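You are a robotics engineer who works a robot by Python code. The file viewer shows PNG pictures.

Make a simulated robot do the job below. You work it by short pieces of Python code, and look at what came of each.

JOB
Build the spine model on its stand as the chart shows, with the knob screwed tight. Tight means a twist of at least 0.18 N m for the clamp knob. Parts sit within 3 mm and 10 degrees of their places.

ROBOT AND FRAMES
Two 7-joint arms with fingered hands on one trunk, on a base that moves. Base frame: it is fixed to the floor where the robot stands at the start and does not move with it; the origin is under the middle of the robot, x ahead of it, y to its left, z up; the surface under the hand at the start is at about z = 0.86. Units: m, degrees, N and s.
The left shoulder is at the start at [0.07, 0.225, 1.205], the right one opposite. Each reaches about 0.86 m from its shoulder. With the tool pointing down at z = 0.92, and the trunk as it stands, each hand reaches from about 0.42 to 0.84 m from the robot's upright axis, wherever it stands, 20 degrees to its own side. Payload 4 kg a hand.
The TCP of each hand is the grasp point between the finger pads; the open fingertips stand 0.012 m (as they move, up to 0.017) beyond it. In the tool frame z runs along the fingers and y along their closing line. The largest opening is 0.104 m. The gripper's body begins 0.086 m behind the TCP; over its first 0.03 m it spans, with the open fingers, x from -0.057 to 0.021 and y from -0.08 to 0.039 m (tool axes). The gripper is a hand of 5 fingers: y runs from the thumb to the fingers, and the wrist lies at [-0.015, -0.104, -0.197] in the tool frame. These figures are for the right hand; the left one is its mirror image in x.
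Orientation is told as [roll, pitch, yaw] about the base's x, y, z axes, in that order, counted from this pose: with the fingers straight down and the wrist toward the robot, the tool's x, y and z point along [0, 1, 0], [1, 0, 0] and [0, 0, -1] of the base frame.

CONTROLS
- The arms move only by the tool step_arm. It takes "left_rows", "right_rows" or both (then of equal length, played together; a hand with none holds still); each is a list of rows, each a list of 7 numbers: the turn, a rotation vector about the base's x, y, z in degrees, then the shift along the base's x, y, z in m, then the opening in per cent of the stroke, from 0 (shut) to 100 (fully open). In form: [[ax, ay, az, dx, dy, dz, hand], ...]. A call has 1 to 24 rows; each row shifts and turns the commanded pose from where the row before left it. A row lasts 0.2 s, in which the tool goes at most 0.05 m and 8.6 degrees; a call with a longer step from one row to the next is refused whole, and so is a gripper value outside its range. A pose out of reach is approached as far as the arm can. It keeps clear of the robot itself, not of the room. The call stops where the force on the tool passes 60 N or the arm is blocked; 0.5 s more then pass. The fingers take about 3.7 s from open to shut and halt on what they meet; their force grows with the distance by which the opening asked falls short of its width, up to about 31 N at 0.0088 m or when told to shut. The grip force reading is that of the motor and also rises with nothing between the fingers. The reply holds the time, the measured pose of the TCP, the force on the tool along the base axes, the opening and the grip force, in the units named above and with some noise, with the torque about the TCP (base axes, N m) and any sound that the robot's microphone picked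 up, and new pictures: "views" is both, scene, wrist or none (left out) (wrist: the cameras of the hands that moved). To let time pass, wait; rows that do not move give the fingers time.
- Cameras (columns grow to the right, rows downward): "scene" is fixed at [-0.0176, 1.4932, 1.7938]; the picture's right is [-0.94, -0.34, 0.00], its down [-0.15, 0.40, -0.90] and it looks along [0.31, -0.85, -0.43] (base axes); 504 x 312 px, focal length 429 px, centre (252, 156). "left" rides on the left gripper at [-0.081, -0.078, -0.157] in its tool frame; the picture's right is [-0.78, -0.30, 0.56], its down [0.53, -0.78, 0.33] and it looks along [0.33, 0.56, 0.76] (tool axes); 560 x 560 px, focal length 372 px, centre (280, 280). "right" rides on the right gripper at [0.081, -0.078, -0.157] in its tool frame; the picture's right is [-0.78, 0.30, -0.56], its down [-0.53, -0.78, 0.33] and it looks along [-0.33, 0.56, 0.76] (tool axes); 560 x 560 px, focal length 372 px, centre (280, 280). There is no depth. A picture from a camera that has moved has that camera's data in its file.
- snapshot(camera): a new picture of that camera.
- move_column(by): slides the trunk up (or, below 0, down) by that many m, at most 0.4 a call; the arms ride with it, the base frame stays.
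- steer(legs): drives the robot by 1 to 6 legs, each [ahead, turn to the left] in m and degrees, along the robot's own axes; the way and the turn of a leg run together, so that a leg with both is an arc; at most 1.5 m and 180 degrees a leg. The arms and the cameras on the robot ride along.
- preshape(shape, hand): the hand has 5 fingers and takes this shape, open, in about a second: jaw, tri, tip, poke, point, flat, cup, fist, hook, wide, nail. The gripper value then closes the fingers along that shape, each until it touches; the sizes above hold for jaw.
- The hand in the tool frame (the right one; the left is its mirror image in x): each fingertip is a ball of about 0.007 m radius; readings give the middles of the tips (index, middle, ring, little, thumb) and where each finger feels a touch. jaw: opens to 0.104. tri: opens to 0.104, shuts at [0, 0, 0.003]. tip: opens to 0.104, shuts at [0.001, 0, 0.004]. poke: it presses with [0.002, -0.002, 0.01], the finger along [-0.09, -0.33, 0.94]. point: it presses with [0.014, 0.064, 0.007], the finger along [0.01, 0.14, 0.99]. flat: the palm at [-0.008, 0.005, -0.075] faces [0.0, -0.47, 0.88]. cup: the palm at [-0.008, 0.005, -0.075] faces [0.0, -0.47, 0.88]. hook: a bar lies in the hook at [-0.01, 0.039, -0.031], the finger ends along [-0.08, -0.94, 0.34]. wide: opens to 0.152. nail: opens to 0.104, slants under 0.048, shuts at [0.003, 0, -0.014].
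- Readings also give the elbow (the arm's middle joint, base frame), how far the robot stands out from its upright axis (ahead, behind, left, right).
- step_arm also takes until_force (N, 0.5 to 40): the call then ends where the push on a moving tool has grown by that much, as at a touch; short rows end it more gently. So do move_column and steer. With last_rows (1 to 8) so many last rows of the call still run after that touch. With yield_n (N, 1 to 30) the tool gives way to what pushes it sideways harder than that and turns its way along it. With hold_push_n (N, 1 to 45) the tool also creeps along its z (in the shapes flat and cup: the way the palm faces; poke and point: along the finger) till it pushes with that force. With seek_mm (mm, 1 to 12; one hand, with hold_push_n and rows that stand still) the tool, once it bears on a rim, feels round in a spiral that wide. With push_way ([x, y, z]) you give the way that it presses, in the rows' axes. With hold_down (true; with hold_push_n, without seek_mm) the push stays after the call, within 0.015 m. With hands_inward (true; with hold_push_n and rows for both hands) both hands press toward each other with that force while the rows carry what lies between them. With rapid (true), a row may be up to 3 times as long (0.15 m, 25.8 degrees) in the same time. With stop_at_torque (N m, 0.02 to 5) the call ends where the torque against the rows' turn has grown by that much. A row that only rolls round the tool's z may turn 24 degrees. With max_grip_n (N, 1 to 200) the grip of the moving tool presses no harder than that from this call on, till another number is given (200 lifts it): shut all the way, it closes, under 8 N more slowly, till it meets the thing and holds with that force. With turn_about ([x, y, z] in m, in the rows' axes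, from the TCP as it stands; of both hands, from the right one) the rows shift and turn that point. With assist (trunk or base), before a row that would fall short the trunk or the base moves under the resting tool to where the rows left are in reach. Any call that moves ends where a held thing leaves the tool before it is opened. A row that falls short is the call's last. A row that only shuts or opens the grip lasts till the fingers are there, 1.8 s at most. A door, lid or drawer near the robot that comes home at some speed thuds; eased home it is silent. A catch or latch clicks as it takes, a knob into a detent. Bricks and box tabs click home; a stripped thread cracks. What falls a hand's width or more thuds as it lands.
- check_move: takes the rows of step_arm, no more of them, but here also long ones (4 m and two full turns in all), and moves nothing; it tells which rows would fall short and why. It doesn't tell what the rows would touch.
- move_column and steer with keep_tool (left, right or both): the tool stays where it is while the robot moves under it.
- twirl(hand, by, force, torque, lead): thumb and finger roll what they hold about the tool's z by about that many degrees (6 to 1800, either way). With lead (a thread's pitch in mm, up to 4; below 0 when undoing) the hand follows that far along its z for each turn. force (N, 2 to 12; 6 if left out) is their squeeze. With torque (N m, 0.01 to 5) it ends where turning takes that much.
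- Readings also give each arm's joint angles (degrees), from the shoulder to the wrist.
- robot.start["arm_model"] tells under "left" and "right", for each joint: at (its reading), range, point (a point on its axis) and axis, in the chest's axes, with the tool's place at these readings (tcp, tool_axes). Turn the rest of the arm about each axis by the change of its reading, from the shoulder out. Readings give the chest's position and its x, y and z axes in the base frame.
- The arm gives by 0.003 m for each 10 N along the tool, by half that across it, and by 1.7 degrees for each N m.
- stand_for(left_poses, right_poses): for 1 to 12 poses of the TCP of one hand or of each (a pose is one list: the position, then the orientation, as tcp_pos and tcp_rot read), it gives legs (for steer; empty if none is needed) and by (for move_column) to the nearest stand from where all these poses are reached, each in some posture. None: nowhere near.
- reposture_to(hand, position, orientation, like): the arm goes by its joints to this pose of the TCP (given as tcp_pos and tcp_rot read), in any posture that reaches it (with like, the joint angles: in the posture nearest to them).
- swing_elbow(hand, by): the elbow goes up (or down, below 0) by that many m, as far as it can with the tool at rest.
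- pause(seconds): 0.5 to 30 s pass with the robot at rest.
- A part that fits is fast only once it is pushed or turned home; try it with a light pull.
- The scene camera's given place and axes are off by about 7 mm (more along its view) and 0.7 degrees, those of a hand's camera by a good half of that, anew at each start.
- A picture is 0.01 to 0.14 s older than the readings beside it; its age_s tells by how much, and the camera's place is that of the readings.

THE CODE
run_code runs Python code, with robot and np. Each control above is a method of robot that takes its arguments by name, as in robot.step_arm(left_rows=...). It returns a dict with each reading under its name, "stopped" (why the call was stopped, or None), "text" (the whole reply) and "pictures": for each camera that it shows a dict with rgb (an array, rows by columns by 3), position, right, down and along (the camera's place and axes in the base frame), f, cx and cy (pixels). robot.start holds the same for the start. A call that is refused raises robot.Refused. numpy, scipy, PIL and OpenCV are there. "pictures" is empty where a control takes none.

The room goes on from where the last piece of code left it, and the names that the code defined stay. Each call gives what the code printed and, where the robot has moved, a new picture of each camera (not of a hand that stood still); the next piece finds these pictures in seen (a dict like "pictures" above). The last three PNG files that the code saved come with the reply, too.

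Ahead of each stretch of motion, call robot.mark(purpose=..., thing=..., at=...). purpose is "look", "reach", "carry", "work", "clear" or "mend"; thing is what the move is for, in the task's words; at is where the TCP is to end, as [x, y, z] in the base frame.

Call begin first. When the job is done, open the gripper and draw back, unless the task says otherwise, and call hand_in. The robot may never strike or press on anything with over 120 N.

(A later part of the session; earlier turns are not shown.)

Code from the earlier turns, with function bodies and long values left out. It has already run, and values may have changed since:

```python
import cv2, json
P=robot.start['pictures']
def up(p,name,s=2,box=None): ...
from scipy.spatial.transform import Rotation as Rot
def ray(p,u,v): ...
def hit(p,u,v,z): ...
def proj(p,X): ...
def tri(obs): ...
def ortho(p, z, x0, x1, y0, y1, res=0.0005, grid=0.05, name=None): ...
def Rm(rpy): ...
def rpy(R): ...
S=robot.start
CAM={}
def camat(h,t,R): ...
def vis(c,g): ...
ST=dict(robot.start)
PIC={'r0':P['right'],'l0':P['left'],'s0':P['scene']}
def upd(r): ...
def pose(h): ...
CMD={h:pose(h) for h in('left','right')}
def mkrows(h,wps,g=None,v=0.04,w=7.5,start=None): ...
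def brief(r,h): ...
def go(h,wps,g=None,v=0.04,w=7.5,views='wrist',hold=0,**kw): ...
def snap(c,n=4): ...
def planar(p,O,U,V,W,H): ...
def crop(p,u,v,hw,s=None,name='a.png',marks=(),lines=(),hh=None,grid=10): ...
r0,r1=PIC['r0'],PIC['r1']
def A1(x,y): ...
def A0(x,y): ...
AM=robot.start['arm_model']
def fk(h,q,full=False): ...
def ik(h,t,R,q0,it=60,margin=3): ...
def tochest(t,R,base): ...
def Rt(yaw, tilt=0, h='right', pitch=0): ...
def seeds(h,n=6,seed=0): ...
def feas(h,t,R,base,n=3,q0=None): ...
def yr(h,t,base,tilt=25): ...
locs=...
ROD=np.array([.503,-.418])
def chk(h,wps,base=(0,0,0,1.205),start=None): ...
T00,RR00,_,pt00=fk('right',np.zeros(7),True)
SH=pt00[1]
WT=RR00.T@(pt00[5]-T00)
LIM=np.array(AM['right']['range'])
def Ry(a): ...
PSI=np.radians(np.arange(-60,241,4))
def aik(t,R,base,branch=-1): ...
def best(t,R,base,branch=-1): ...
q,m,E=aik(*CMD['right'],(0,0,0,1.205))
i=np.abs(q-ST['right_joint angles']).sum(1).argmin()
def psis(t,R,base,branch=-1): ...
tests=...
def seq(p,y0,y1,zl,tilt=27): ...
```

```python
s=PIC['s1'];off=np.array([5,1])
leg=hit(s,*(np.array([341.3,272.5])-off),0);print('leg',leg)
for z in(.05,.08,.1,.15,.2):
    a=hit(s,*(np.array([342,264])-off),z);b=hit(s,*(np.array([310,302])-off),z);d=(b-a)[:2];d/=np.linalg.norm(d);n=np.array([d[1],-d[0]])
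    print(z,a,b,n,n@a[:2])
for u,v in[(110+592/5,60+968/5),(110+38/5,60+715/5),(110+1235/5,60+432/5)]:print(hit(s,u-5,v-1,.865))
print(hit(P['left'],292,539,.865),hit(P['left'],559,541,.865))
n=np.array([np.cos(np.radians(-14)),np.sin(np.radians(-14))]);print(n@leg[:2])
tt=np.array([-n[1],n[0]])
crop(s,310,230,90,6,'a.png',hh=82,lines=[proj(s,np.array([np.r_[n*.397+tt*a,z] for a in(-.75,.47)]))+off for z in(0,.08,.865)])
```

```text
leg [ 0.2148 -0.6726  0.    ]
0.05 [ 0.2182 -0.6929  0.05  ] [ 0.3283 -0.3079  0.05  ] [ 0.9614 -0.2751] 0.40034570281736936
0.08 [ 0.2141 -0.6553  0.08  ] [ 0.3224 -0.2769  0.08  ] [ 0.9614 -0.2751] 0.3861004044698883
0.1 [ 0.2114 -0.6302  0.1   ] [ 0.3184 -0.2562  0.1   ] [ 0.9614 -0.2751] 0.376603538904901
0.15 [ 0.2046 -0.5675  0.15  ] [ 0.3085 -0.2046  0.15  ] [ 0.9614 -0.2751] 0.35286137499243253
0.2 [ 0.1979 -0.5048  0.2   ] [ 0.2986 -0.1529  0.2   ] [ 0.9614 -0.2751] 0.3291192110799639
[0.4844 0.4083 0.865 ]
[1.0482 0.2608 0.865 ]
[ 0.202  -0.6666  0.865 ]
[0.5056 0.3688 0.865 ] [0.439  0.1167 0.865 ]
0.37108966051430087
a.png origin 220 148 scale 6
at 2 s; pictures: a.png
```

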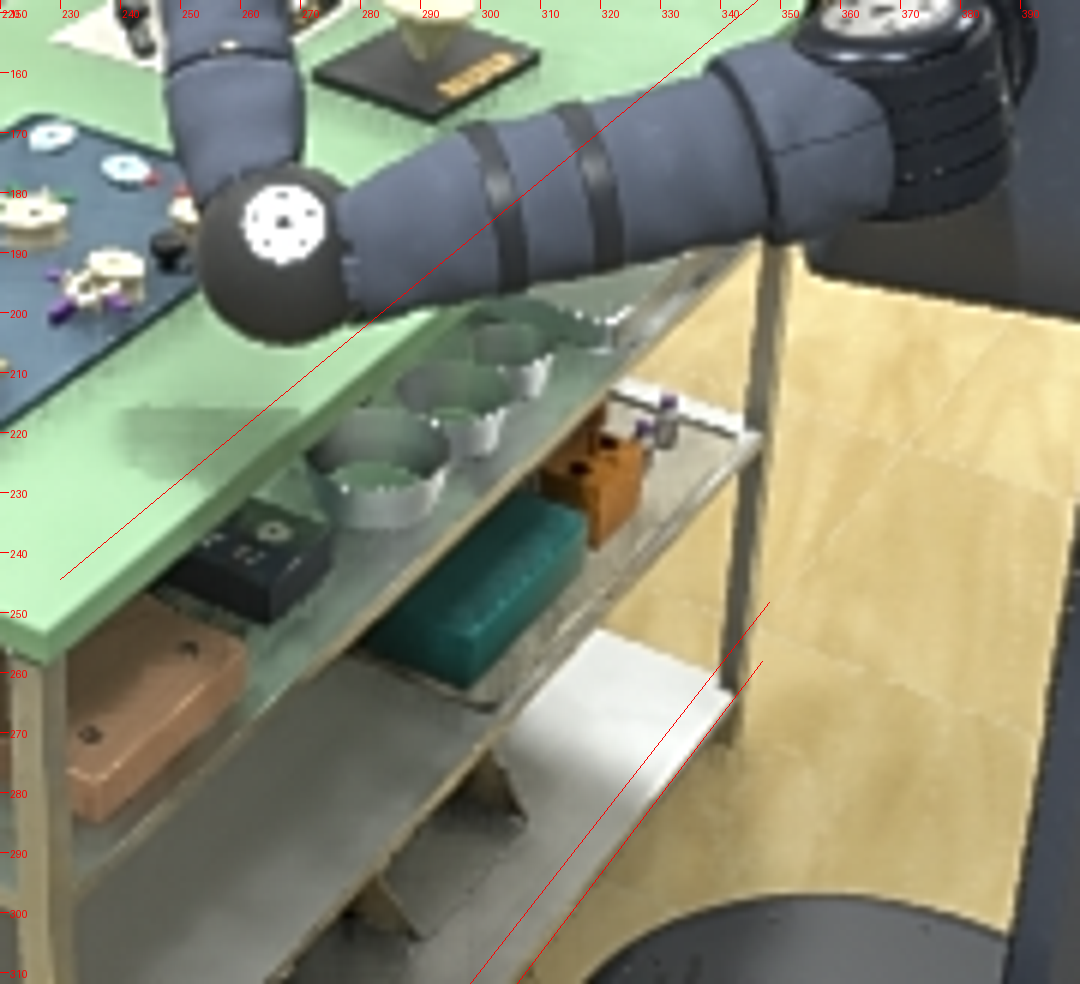

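```python
from scipy.optimize import least_squares
def adj(p,x):
    q=dict(p);B=np.stack([p['right'],p['down'],p['along']],1);B2=B@Rot.from_rotvec(x[3:6]).as_matrix()
    q['position']=np.array(p['position'])+B@x[:3];q['right'],q['down'],q['along']=B2.T;return q
def SS(x,y):return(110+x/5,60+y/5)
l0=PIC['l0']
cor=[([.503,-.418,1.123],(291.5,113.5)),([.503,-.418,.943],SS(903,436)),(hit(l0,230+353/4,130+432/4,.875),SS(305,728)),(hit(l0,230+358/4,130+727/4,.875),SS(395,779)),(hit(r0,124,171.5,.875),SS(593,553)),(hit(r0,63.7,194,.875),SS(655,580)),(hit(l0,292,539,.865),SS(592,968)),(hit(l0,261,162,.865),SS(38,715))]
f=lambda x:np.r_[np.concatenate([proj(adj(s,x),X)-uv for X,uv in cor]),x[:3]/.007,x[3:]/.012]
xs=least_squares(f,np.zeros(6)).x;print(xs,f(xs));sc=adj(s,xs)
leg=hit(sc,341.3,272.5,0);print('leg',leg,n@leg[:2])
for z in(.05,.08,.1,.15,.2):
    a=hit(sc,342,264,z);b=hit(sc,310,302,z);d=(b-a)[:2];d/=np.linalg.norm(d);nn=np.array([d[1],-d[0]])
    print(z,a,b,nn,nn@a[:2])
crop(s,320,230,100,6,'a.png',hh=82,lines=[proj(sc,np.array([np.r_[n*.397+tt*a,z] for a in(-.75,.47)])) for z in(0,.08,.865)]+[proj(sc,np.array([[.27*np.cos(a),.27*np.sin(a),z] for a in np.linspace(0,6.3,60)])) for z in (.24,)])
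```

```text
[-0.0042 -0.0051  0.0105  0.0115 -0.0091 -0.0001] [ 0.2504 -0.3322 -0.1066  0.3039  0.7946  0.7361  0.2153  0.617  -1.1736  0.2939 -1.1708  0.4595 -1.2266 -1.7631  2.0428 -0.3568 -0.5953 -0.7234  1.4955  0.9586 -0.76   -0.0069]
leg [ 0.2262 -0.7262  0.    ] 0.3951529489167404
0.05 [ 0.2295 -0.747   0.05  ] [ 0.3405 -0.3541  0.05  ] [ 0.9624 -0.2716] 0.42382683755569706
0.08 [ 0.2254 -0.7087  0.08  ] [ 0.3344 -0.3224  0.08  ] [ 0.9624 -0.2716] 0.4094426466209139
0.1 [ 0.2227 -0.6831  0.1   ] [ 0.3304 -0.3014  0.1   ] [ 0.9624 -0.2716] 0.3998531859977253
0.15 [ 0.2158 -0.6191  0.15  ] [ 0.3204 -0.2487  0.15  ] [ 0.9624 -0.2716] 0.37587953443975375
0.2 [ 0.209  -0.5552  0.2   ] [ 0.3103 -0.196   0.2   ] [ 0.9624 -0.2716] 0.351905882881782
a.png origin 220 148 scale 6
at 2 s; pictures: a.png
```

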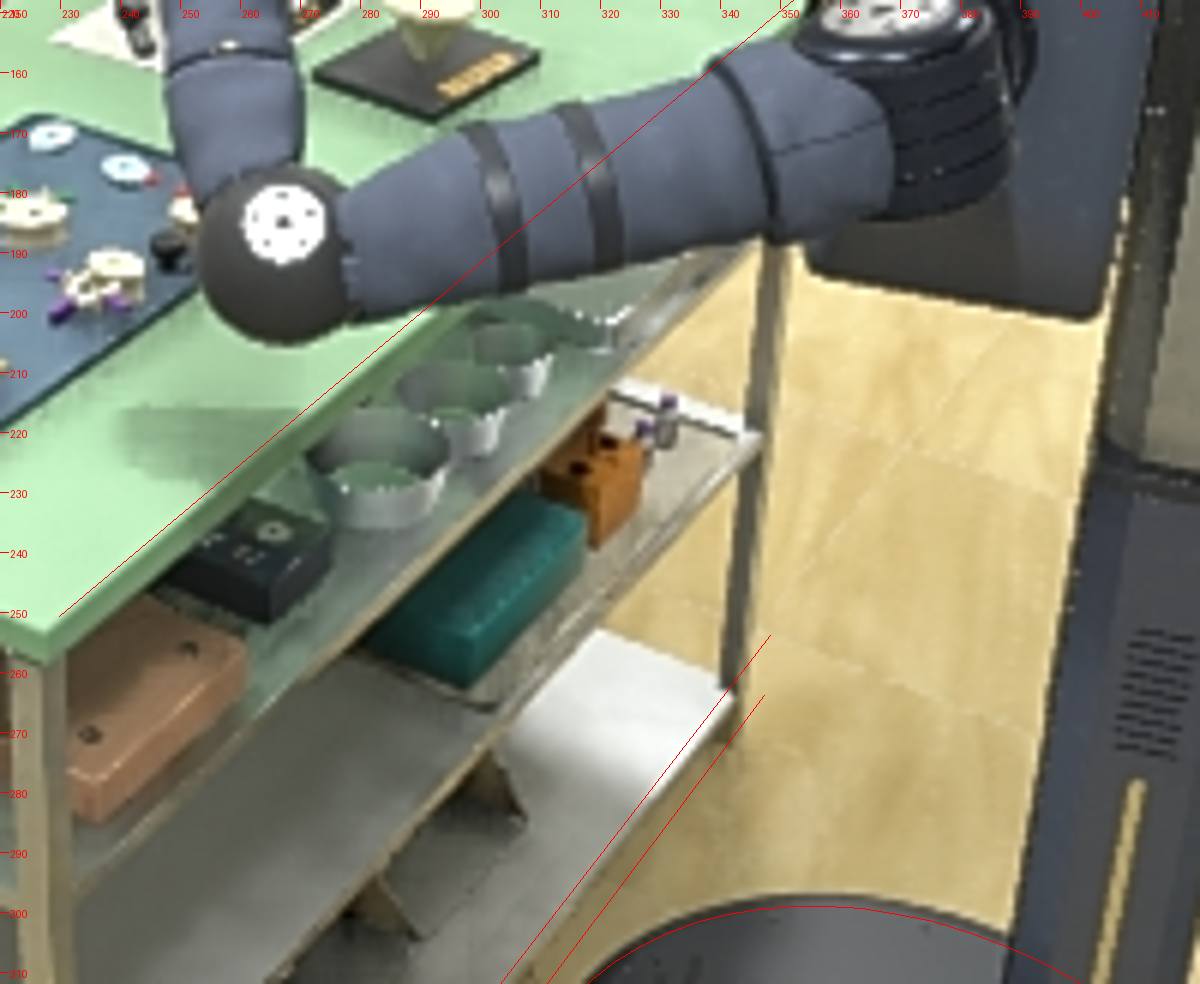

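```python
robot.mark(purpose='reach',thing='first disc',at=[0.75,-0.193,0.875])
r=upd(robot.move_column(by=0.19));print(r['stopped'],r['chest position'])
PIC['r2']=snap('right');PIC['l2']=snap('left');TP={'r0':(np.array(S['right_tcp_pos']),Rm(S['right_tcp_rot'])),'r2':pose('right')}
r=upd(robot.steer(legs=[[0.097,26]]));print(r['text'])
PIC['r3']=snap('right');PIC['l3']=snap('left');PIC['s3']=snap('scene');TP['r3']=pose('right')
CMD={h:pose(h) for h in('left','right')}
up(PIC['l2'],'a.png',4,(250,130,560,400));up(PIC['l3'],'b.png',4,(280,130,560,430));up(PIC['s3'],'c.png',7,(150,80,330,240))
```

```text
None [0.001, 0.0, 1.396]
time_s: 6.7
left_tcp_pos: [0.5456, 0.4159, 1.3305]
left_tcp_rot: [0.1, 0.1, 25.9]
left_force: [0.2, 0.1, -0.2]
left_torque: [0.03, 0.02, -0.02]
left_grip_width: 0.1036
left_gripper_force: 0.0
left_shape: jaw
left_fingertips: [[-0.0063, 0.0577, 0.003], [0.0109, 0.0582, 0.0035], [0.0286, 0.0603, -0.0004], [0.0433, 0.0565, -0.0188], [0.0004, -0.0584, 0.0024]]
left_joint angles: [75.0, 31.3, -44.5, 103.1, 49.4, -107.5, 47.4]
left_elbow: [0.2456, 0.5232, 1.3335]
right_tcp_pos: [0.6396, -0.0391, 1.401]
right_tcp_rot: [-20.0, -24.0, 1.0]
right_force: [0.5, 0.4, 0.4]
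right_torque: [-0.01, -0.02, 0.0]
right_grip_width: 0.1036
right_gripper_force: 0.2
right_shape: jaw
right_fingertips: [[0.0059, 0.0584, 0.0025], [-0.0106, 0.0583, 0.0045], [-0.0285, 0.0589, -0.0002], [-0.0425, 0.0568, -0.0185], [-0.0001, -0.0591, 0.0021]]
right_joint angles: [-17.9, 145.0, 39.0, 131.4, 74.8, -88.0, 97.5]
right_elbow: [0.4222, -0.2695, 1.6548]
trunk travel left (down, up): [-0.89, 0.05]
robot x, y, heading: [0.0908, 0.0227, 25.9]
stands out: [0.655, 0.27, 0.462, 0.484]
chest position: [0.0934, 0.0194, 1.3948]
chest axes: [[0.8999, 0.4361, 0.0011], [-0.4361, 0.8999, 0.0015], [-0.0003, -0.0018, 1.0]]
at 7 s; pictures: scene, right, left, a.png, b.png, c.png
```

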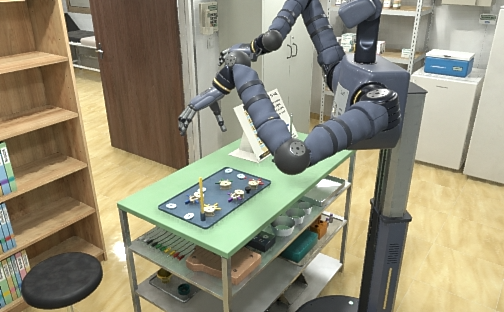

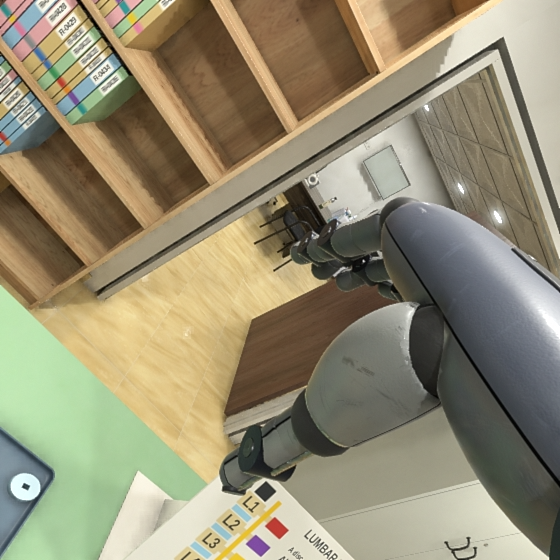

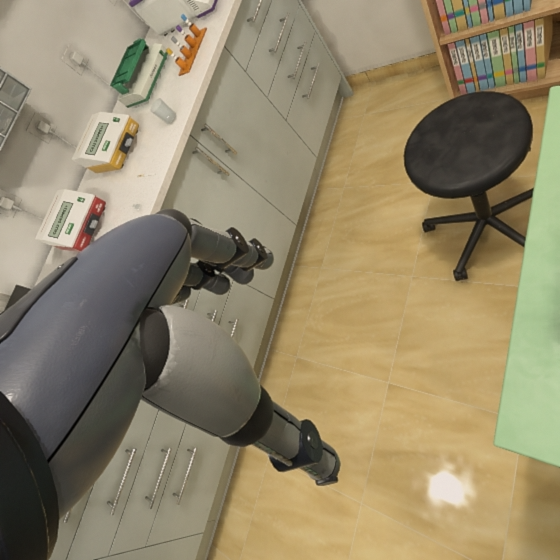

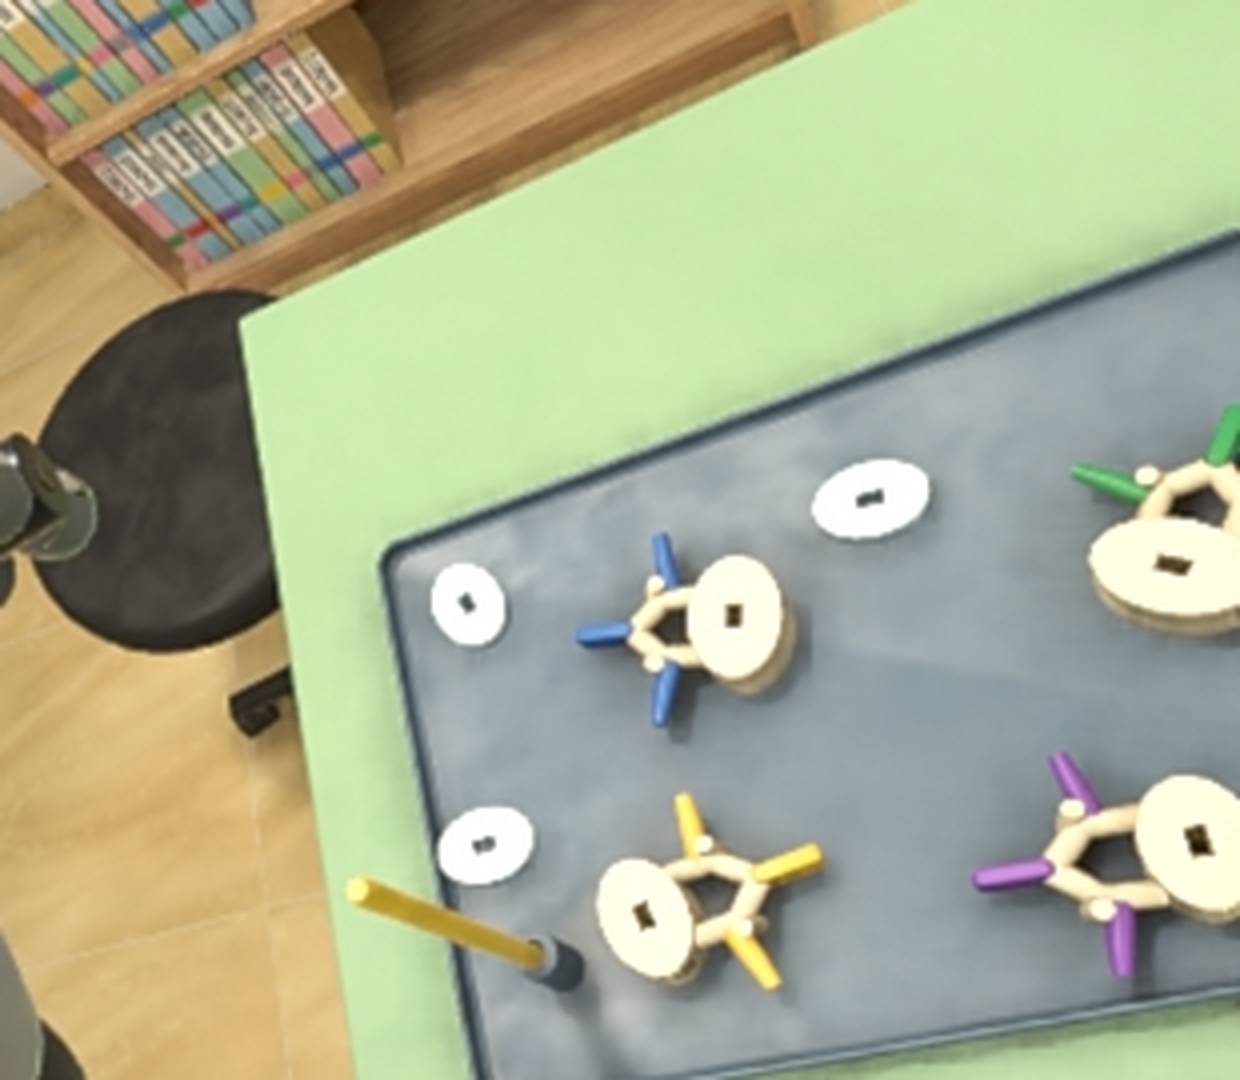

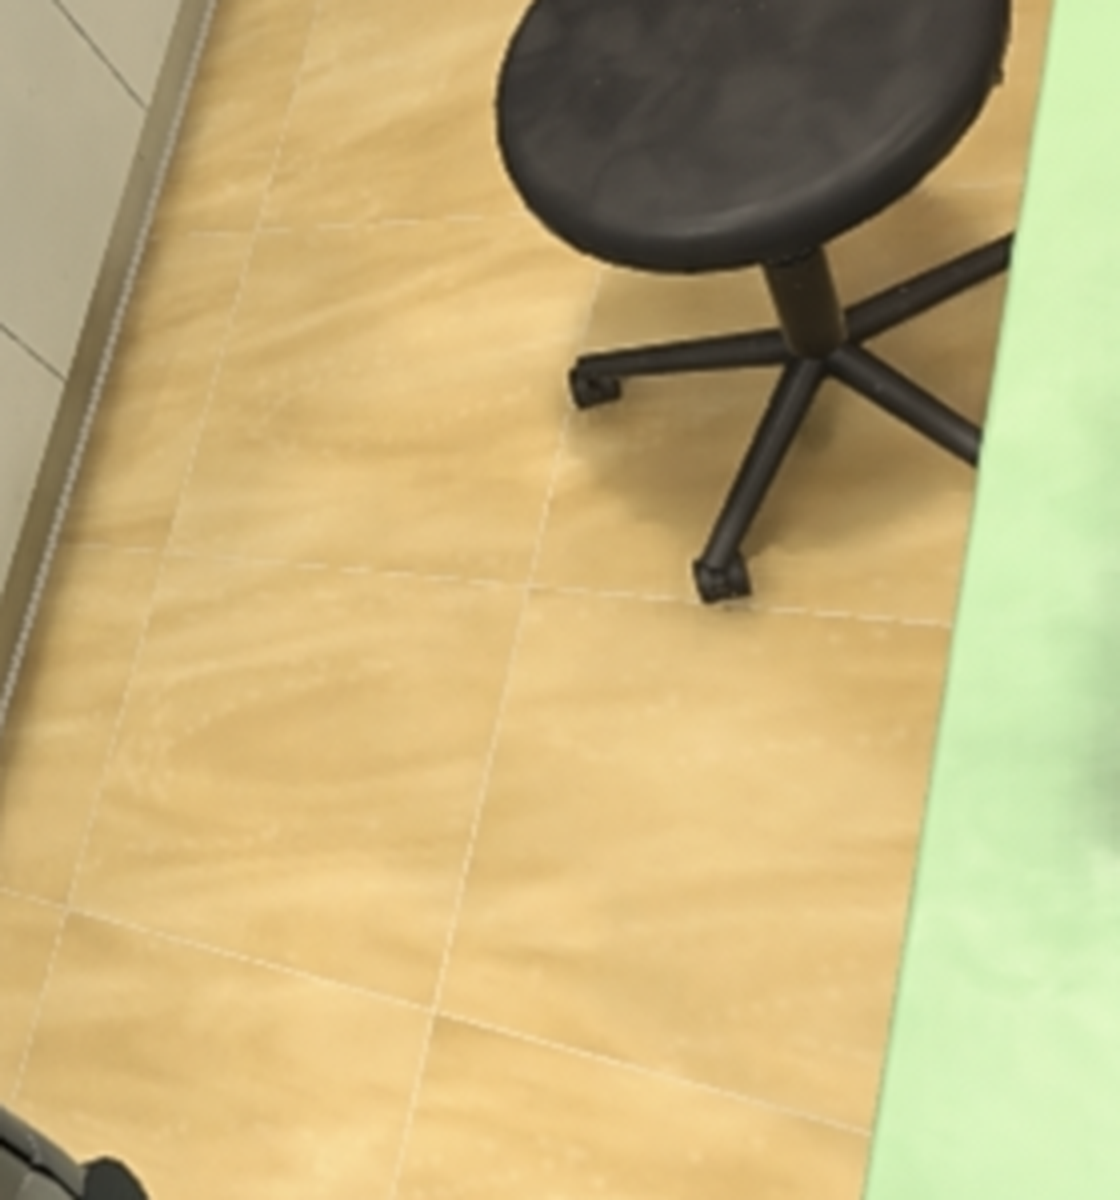

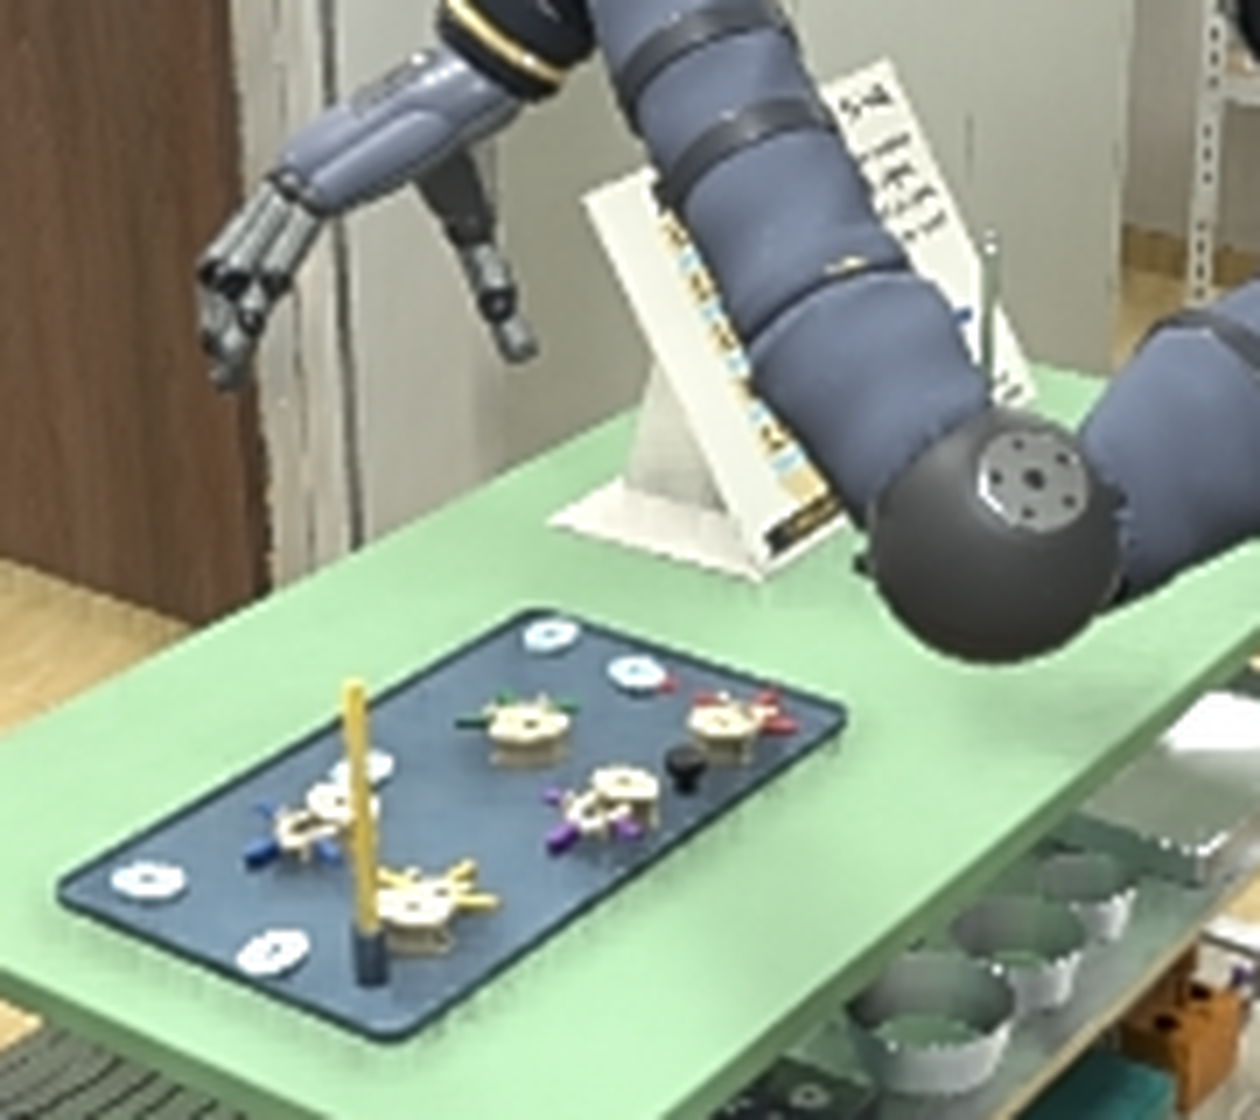

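```python
BASE=(0.0925,0.021,25.9,1.395)
r=upd(robot.preshape(shape='nail',hand='right'));brief(r,'right')
rows,_,_=mkrows('right',[([0.70,-0.14,1.10],Rt(-2,15)),([0.745,-0.19,0.95],Rt(-2,25))],g=44)
print(robot.check_move(right_rows=rows)['text'])
r=go('right',[([0.70,-0.14,1.10],Rt(-2,15))],g=44)
PIC['r4']=snap('right');TP['r4']=pose('right');up(PIC['r4'],'a.png',2.5)
PIC['s4']=snap('scene');up(PIC['s4'],'b.png',7,(150,80,330,240))
```

```text
t 7.6 stopped None {'tcp_pos': [0.64, -0.035, 1.4], 'tcp_rot': [-20.2, -23.9, 1.0], 'force': [-0.3, -0.4, -0.4], 'torque': [-0.02, 0.07, -0.01], 'grip_width': 0.0973, 'gripper_force': 0.1, 'shape': 'nail', 'fingertips': [[0.0002, 0.0572, 0.0019], [-0.0092, -0.0027, -0.0437], [-0.0251, -0.0072, -0.0504], [-0.036, -0.0082, -0.0562], [-0.0001, -0.0591, 0.0021]], 'joint angles': [-17.9, 145.0, 39.0, 131.4, 74.8, -88.0, 97.5]} {}
right hand would fall short: row 13, 14 (row 13: joint 1, 7 at its end (1 is at the shoulder); short by 0.008 m and 0.0 degrees; another posture of the arm reaches the last pose; with assist the robot looks for a place from which the rows are in reach)
right fingertips at the last pose, as now bent (base frame): [[0.802, -0.189, 0.948], [0.741, -0.215, 0.989], [0.735, -0.232, 0.987], [0.734, -0.245, 0.99], [0.685, -0.185, 0.948]]
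t 10.5 stopped None {'tcp_pos': [0.6992, -0.138, 1.1012], 'tcp_rot': [14.9, 0.0, -2.2], 'force': [-0.1, 0.4, 0.0], 'torque': [-0.02, -0.01, -0.01], 'grip_width': 0.0451, 'gripper_force': 0.0, 'shape': 'nail', 'fingertips': [[0.0015, 0.0298, -0.0138], [-0.0094, -0.0031, -0.0472], [-0.0255, -0.0062, -0.056], [-0.037, -0.0074, -0.0604], [0.0013, -0.0315, -0.0135]], 'joint angles': [-35.3, 92.4, 13.1, 119.7, 43.3, -44.6, 86.6], "joints allow a turn about the tool's z of": [160.0, -30.0]} {}
at 11 s; pictures: scene, right, a.png, b.png
```

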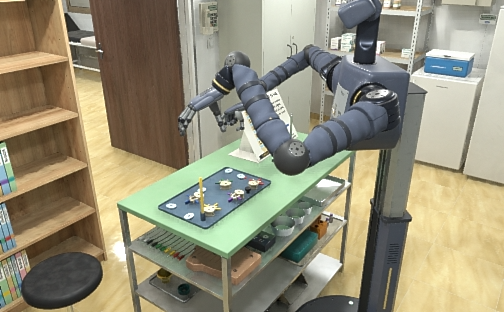

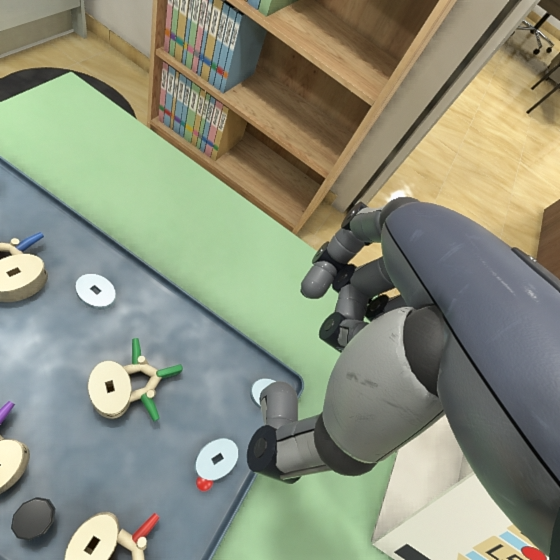

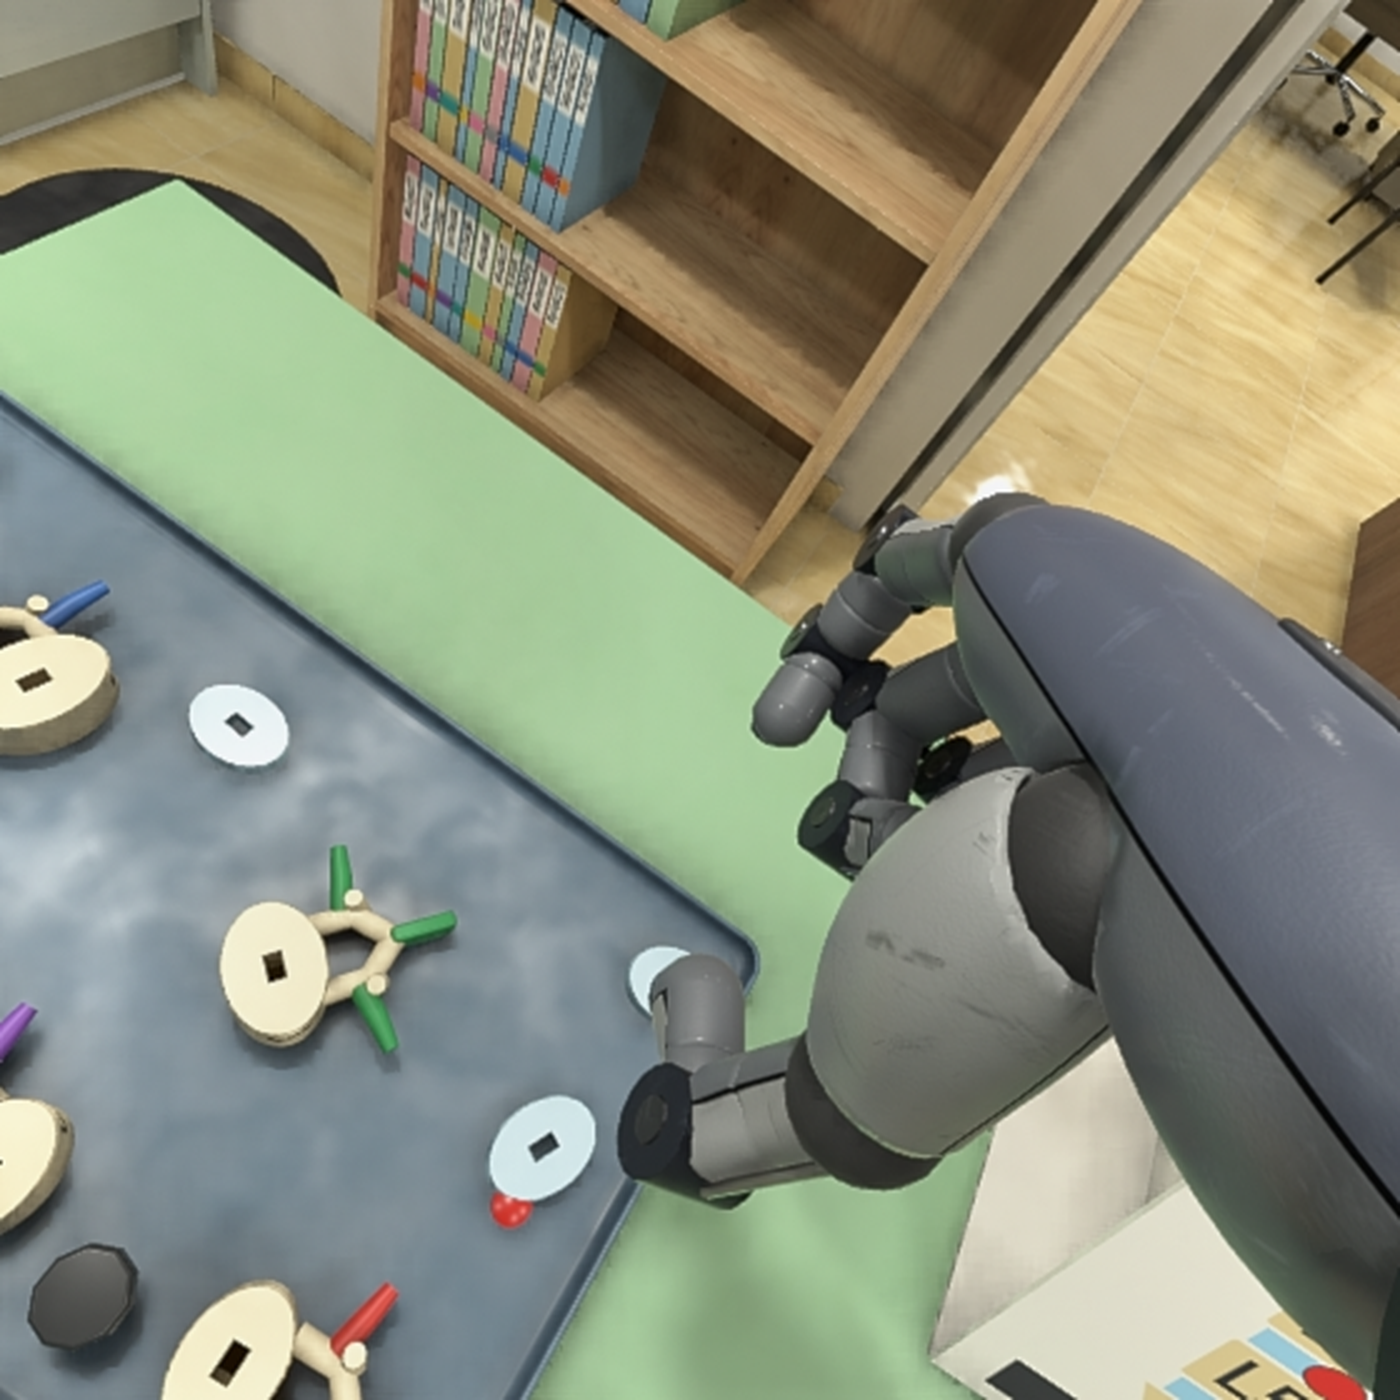

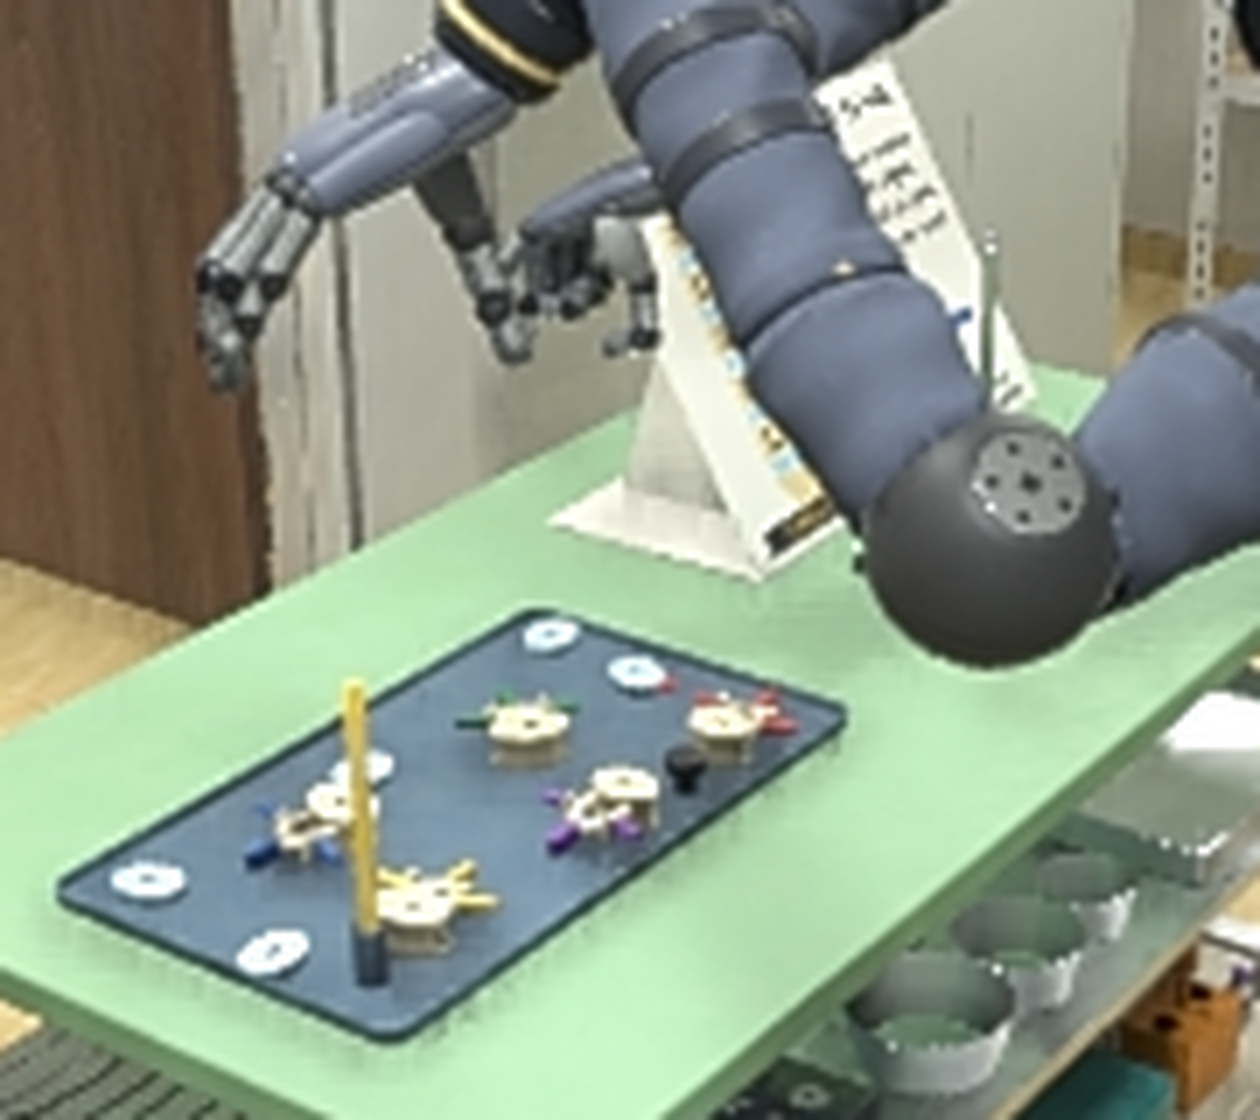

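```python
sift=cv2.SIFT_create(contrastThreshold=0.02)
FEAT={}
hm=np.zeros((560,560),np.uint8);cv2.fillPoly(hm,[np.array([(280,240),(340,195),(410,188),(485,222),(560,285),(560,560),(490,560),(430,430),(370,480),(290,495),(230,505),(210,470),(240,380),(250,300)],np.int32)],1)
def feats(n):
    if n not in FEAT:
        g=cv2.cvtColor(cv2.resize(PIC[n]['rgb'],None,fx=2,fy=2,interpolation=cv2.INTER_CUBIC),cv2.COLOR_RGB2GRAY)
        k,d=sift.detectAndCompute(g,cv2.resize(1-hm,None,fx=2,fy=2))
        d=np.sqrt(d/d.sum(1,keepdims=True))
        FEAT[n]=((np.array([a.pt for a in k])+0.25)/2,d)
    return FEAT[n]
def rays(p,uv):
    d=p['along']+np.outer((uv[:,0]-p['cx'])/p['f'],p['right'])+np.outer((uv[:,1]-p['cy'])/p['f'],p['down'])
    return d/np.linalg.norm(d,axis=1,keepdims=True)
def epi(pa,pb,ua,ub):
    a,b=rays(pa,ua),rays(pb,ub);t=pb['position']-pa['position'];t=t/np.linalg.norm(t)
    na,nb=np.cross(t,a),np.cross(t,b)
    return (na*b).sum(1)/np.sqrt((na**2).sum(1)+(nb**2).sum(1))*372
def match(a,b,th=5,x=np.zeros(6)):
    (ka,da),(kb,db)=feats(a),feats(b)
    m=[q for q,w in cv2.BFMatcher().knnMatch(da,db,k=2) if q.distance<0.72*w.distance]
    if not m:return np.zeros((0,2)),np.zeros((0,2))
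    ua,ub=ka[[q.queryIdx for q in m]],kb[[q.trainIdx for q in m]]
    e=epi(adj(PIC[a],x),adj(PIC[b],x),ua,ub);ok=abs(e)<th
    return ua[ok],ub[ok]
import itertools
names=['r0','r1','r2','r3','r4'];M={}
for a,b in itertools.combinations(names,2):
    ua,ub=match(a,b)
    if len(ua)>5:M[a,b]=(ua,ub);e=epi(PIC[a],PIC[b],ua,ub);print(a,b,len(ua),np.median(e).round(2),np.median(abs(e-np.median(e))).round(2))
def f(x):
    C={n:adj(PIC[n],x[:6]+x[6+6*i:12+6*i]) for i,n in enumerate(names)}
    e=np.concatenate([epi(C[a],C[b],*M[a,b]) for a,b in M])/0.3
    e=np.sign(e)*np.sqrt(np.log1p(e*e))
    return np.r_[e,x[:3]/.003,x[3:6]/.006,(x[6:].reshape(-1,6)/[.0005,.0005,.0005,.001,.001,.001]).ravel()]
o=least_squares(f,np.zeros(6+6*len(names)),x_scale=.001);print(o.x.reshape(-1,6)*1000);print(np.sqrt(np.diag(np.linalg.inv(o.jac.T@o.jac)))[:6]*1000)
for n in TP:
    t,R=TP[n];p=PIC[n];print(n,R.T@(p['position']-t),Rot.from_matrix(CAM['right'][1].T@R.T@np.stack([p['right'],p['down'],p['along']],1)).as_rotvec(degrees=True))
```

```text
r0 r1 103 1.81 0.2
r0 r2 33 0.28 0.31
r0 r3 27 0.15 0.05
r0 r4 57 -0.53 0.08
r1 r2 394 0.2 0.17
r1 r3 44 -1.16 0.2
r1 r4 17 -1.85 0.07
r2 r3 80 -0.27 0.15
r2 r4 17 -0.51 0.27
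r3 r4 51 0.72 0.11
[[-1.6247 -0.3226  3.0641 -3.1531 -6.55    1.6152]
 [-0.3177  0.6031 -0.0693  0.2963  0.2539 -0.4984]
 [ 0.2984 -0.833  -0.1348  0.6178  1.3328  0.6063]
 [-0.0667  0.4897 -0.0025 -0.3042  0.3685 -0.0504]
 [-0.1169 -0.2096  0.203   0.0916  0.1836  0.1629]
 [ 0.1577 -0.0591  0.0887 -0.789  -2.3204 -0.1757]]
[1.01   1.7527 0.9522 1.4794 2.2259 1.0859]
r0 [ 0.0818 -0.0764 -0.1584] [-0. -0. -0.]
r2 [ 0.0803 -0.0781 -0.1576] [-0.0482  0.0832 -0.0845]
r3 [ 0.0814 -0.0775 -0.1571] [-0.0527  0.2061 -0.1139]
r4 [ 0.0812 -0.0783 -0.1564] [ 0.0636  0.2119 -0.1024]
at 11 s; pictures: none, as the robot has not moved
```

```python
def cB(p):return np.stack([p['right'],p['down'],p['along']],1)
def shift(pa,pb,box=(20,20,280,280)):
    a=cv2.cvtColor(pa['rgb'],cv2.COLOR_RGB2GRAY)[box[1]:box[3],box[0]:box[2]].astype('f');b=cv2.cvtColor(pb['rgb'],cv2.COLOR_RGB2GRAY)[box[1]:box[3],box[0]:box[2]].astype('f')
    W=np.eye(2,3,dtype='f');_,W=cv2.findTransformECC(a,b,W,cv2.MOTION_TRANSLATION);return W[:,2]
print(PIC['r4']['position'],seen['right']['position'],r['pictures']['right']['position'])
SAMP=[]
for i in range(5):
    q=upd(robot.pause(seconds=0.5));p=snap('right',1);SAMP.append((pose('right'),p))
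    print(q['time_s'],q['right_tcp_pos'],q['right_tcp_rot'],p['position'],Rot.from_matrix(cB(p)@cB(PIC['r4']).T).as_rotvec(degrees=True),shift(PIC['r4'],p),q['right_force'],q['chest position'])
print(q['text'])
```

```text
[ 0.6224 -0.0968  1.2732] [ 0.6224 -0.0968  1.2732] [ 0.6224 -0.0968  1.2732]
11.0 [0.6995, -0.138, 1.1014] [14.8, -0.1, -2.3] [ 0.6226 -0.0966  1.2733] [-0.0287 -0.0348 -0.0384] [-0.8866  0.1823] [0.0, -0.1, -0.3] [0.0951, 0.021, 1.3942]
11.5 [0.6995, -0.1381, 1.1014] [14.8, -0.1, -2.3] [ 0.6226 -0.0967  1.2734] [-0.0326 -0.0356 -0.0362] [-0.9343  0.1877] [-0.6, 0.3, 0.2] [0.0951, 0.0209, 1.3942]
12.0 [0.6994, -0.1381, 1.1015] [14.8, -0.1, -2.3] [ 0.6226 -0.0967  1.2734] [-0.0389 -0.0415 -0.0354] [-0.915   0.2447] [0.0, -0.1, -0.4] [0.095, 0.0209, 1.3942]
12.6 [0.6994, -0.1381, 1.1015] [14.8, -0.1, -2.3] [ 0.6225 -0.0967  1.2734] [-0.0391 -0.0462 -0.0327] [-0.8756  0.235 ] [0.1, -0.7, -1.0] [0.0949, 0.0209, 1.3942]
13.1 [0.6994, -0.1381, 1.1015] [14.8, -0.1, -2.3] [ 0.6225 -0.0967  1.2734] [-0.0377 -0.0462 -0.035 ] [-0.9099  0.2438] [0.1, -0.4, 0.3] [0.0949, 0.0209, 1.3942]
time_s: 13.1
left_tcp_pos: [0.5474, 0.418, 1.3295]
left_tcp_rot: [0.0, 0.1, 25.9]
left_force: [-0.1, 0.3, 0.2]
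left_mean force: [0.13, 0.36, -0.02]
left_torque: [0.02, 0.0, 0.0]
left_grip_width: 0.1036
left_gripper_force: 0.0
left_shape: jaw
left_fingertips: [[-0.0063, 0.0577, 0.003], [0.0109, 0.0582, 0.0035], [0.0286, 0.0603, -0.0004], [0.0433, 0.0565, -0.0188], [0.0004, -0.0584, 0.0024]]
left_joint angles: [75.1, 31.3, -44.5, 103.1, 49.5, -107.6, 47.3]
left_elbow: [0.2425, 0.5209, 1.3329]
right_tcp_pos: [0.6994, -0.1381, 1.1015]
right_tcp_rot: [14.8, -0.1, -2.3]
right_force: [0.1, -0.4, 0.3]
right_mean force: [0.09, 0.06, 0.19]
right_torque: [-0.01, -0.02, 0.01]
right_grip_width: 0.0451
right_gripper_force: 0.0
right_shape: nail
right_fingertips: [[0.0015, 0.0298, -0.0138], [-0.0094, -0.0031, -0.0472], [-0.0255, -0.0062, -0.056], [-0.037, -0.0074, -0.0604], [0.0013, -0.0315, -0.0135]]
right_joint angles: [-35.3, 92.5, 13.2, 119.7, 43.2, -44.7, 86.7]
right_elbow: [0.4233, -0.4318, 1.3969]
trunk travel left (down, up): [-0.89, 0.05]
robot x, y, heading: [0.0908, 0.0227, 25.9]
stands out: [0.656, 0.27, 0.463, 0.622]
chest position: [0.0949, 0.0209, 1.3942]
chest axes: [[0.8998, 0.4363, -0.0001], [-0.4363, 0.8998, 0.0001], [0.0002, 0.0, 1.0]]
at 13 s; pictures: scene
```

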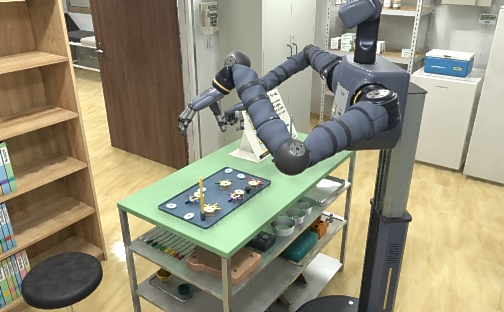

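```python
PIC['r4']=snap('right');FEAT.pop('r4');TP['r4']=pose('right')
XC=o.x[:6].copy()
def C(n):return adj(PIC[n],XC)
crop(PIC['r4'],215,465,35,14,'a.png');crop(PIC['r4'],125,382,62,9,'b.png');crop(PIC['r4'],85,505,85,7,'c.png',hh=55)
print(tri([(C('r4'),543/2.5,1146/2.5),(C('r0'),446/7,75+833/7)]))
print(tri([(C('r3'),25.7,486.3),(C('r0'),867/7,75+676/7)]))
print(tri([(C('r4'),238/2.5,724/2.5),(PIC['l0'],230+843/4,130+262/4),(PIC['l2'],250+870/4,130+497/4)]))
print(tri([(C('r4'),275/2.5,966/2.5),(PIC['l0'],230+1238/4,130+302/4),(PIC['l2'],250+1172/4,130+566/4)]))
q,m,E=aik(np.array([.745,-.19,.88]),Rt(-2,25),BASE)
for i in range(18,50,3):print(np.degrees(PSI[i]).round(),q[i].round())
```

```text
a.png origin 180 430 scale 14
b.png origin 63 320 scale 9
c.png origin 0 450 scale 7
(array([ 0.6674, -0.161 ,  0.8793]), [array([-0.3,  0.2]), array([ 0.3, -0. ])])
(array([ 0.7438, -0.1931,  0.8771]), [array([ 0.3, -0.3]), array([-0.3,  0.1])])
(array([0.7817, 0.0212, 0.8712]), [array([-0. ,  0.6]), array([ 0.2, -0.4]), array([-0.5,  0.1])])
(array([ 0.6944, -0.0417,  0.8858]), [array([-0.2, -0.9]), array([1. , 0.4]), array([-0. , -0.2])])
12.0 [  5.  15.  35.  75.  41. -56. -11.]
24.0 [  1.  21.  27.  75.  46. -51.  -4.]
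36.0 [ -2.  28.  19.  75.  51. -45.   2.]
48.0 [ -4.  34.  10.  75.  55. -39.   9.]
60.0 [ -5.  42.   1.  75.  59. -33.  16.]
72.0 [ -4.  49. -10.  75.  61. -26.  24.]
84.0 [ -1.  55. -22.  75.  62. -20.  33.]
96.0 [  6.  62. -37.  75.  59. -13.  46.]
108.0 [ 18.  67. -57.  75.  40.  -7.  74.]
120.0 [ 35.  69. -84.  75. -22.  -6. 146.]
132.0 [  55.   68. -111.   75.  -55.  -11. -171.]
at 13 s; pictures: a.png, b.png, c.png
```

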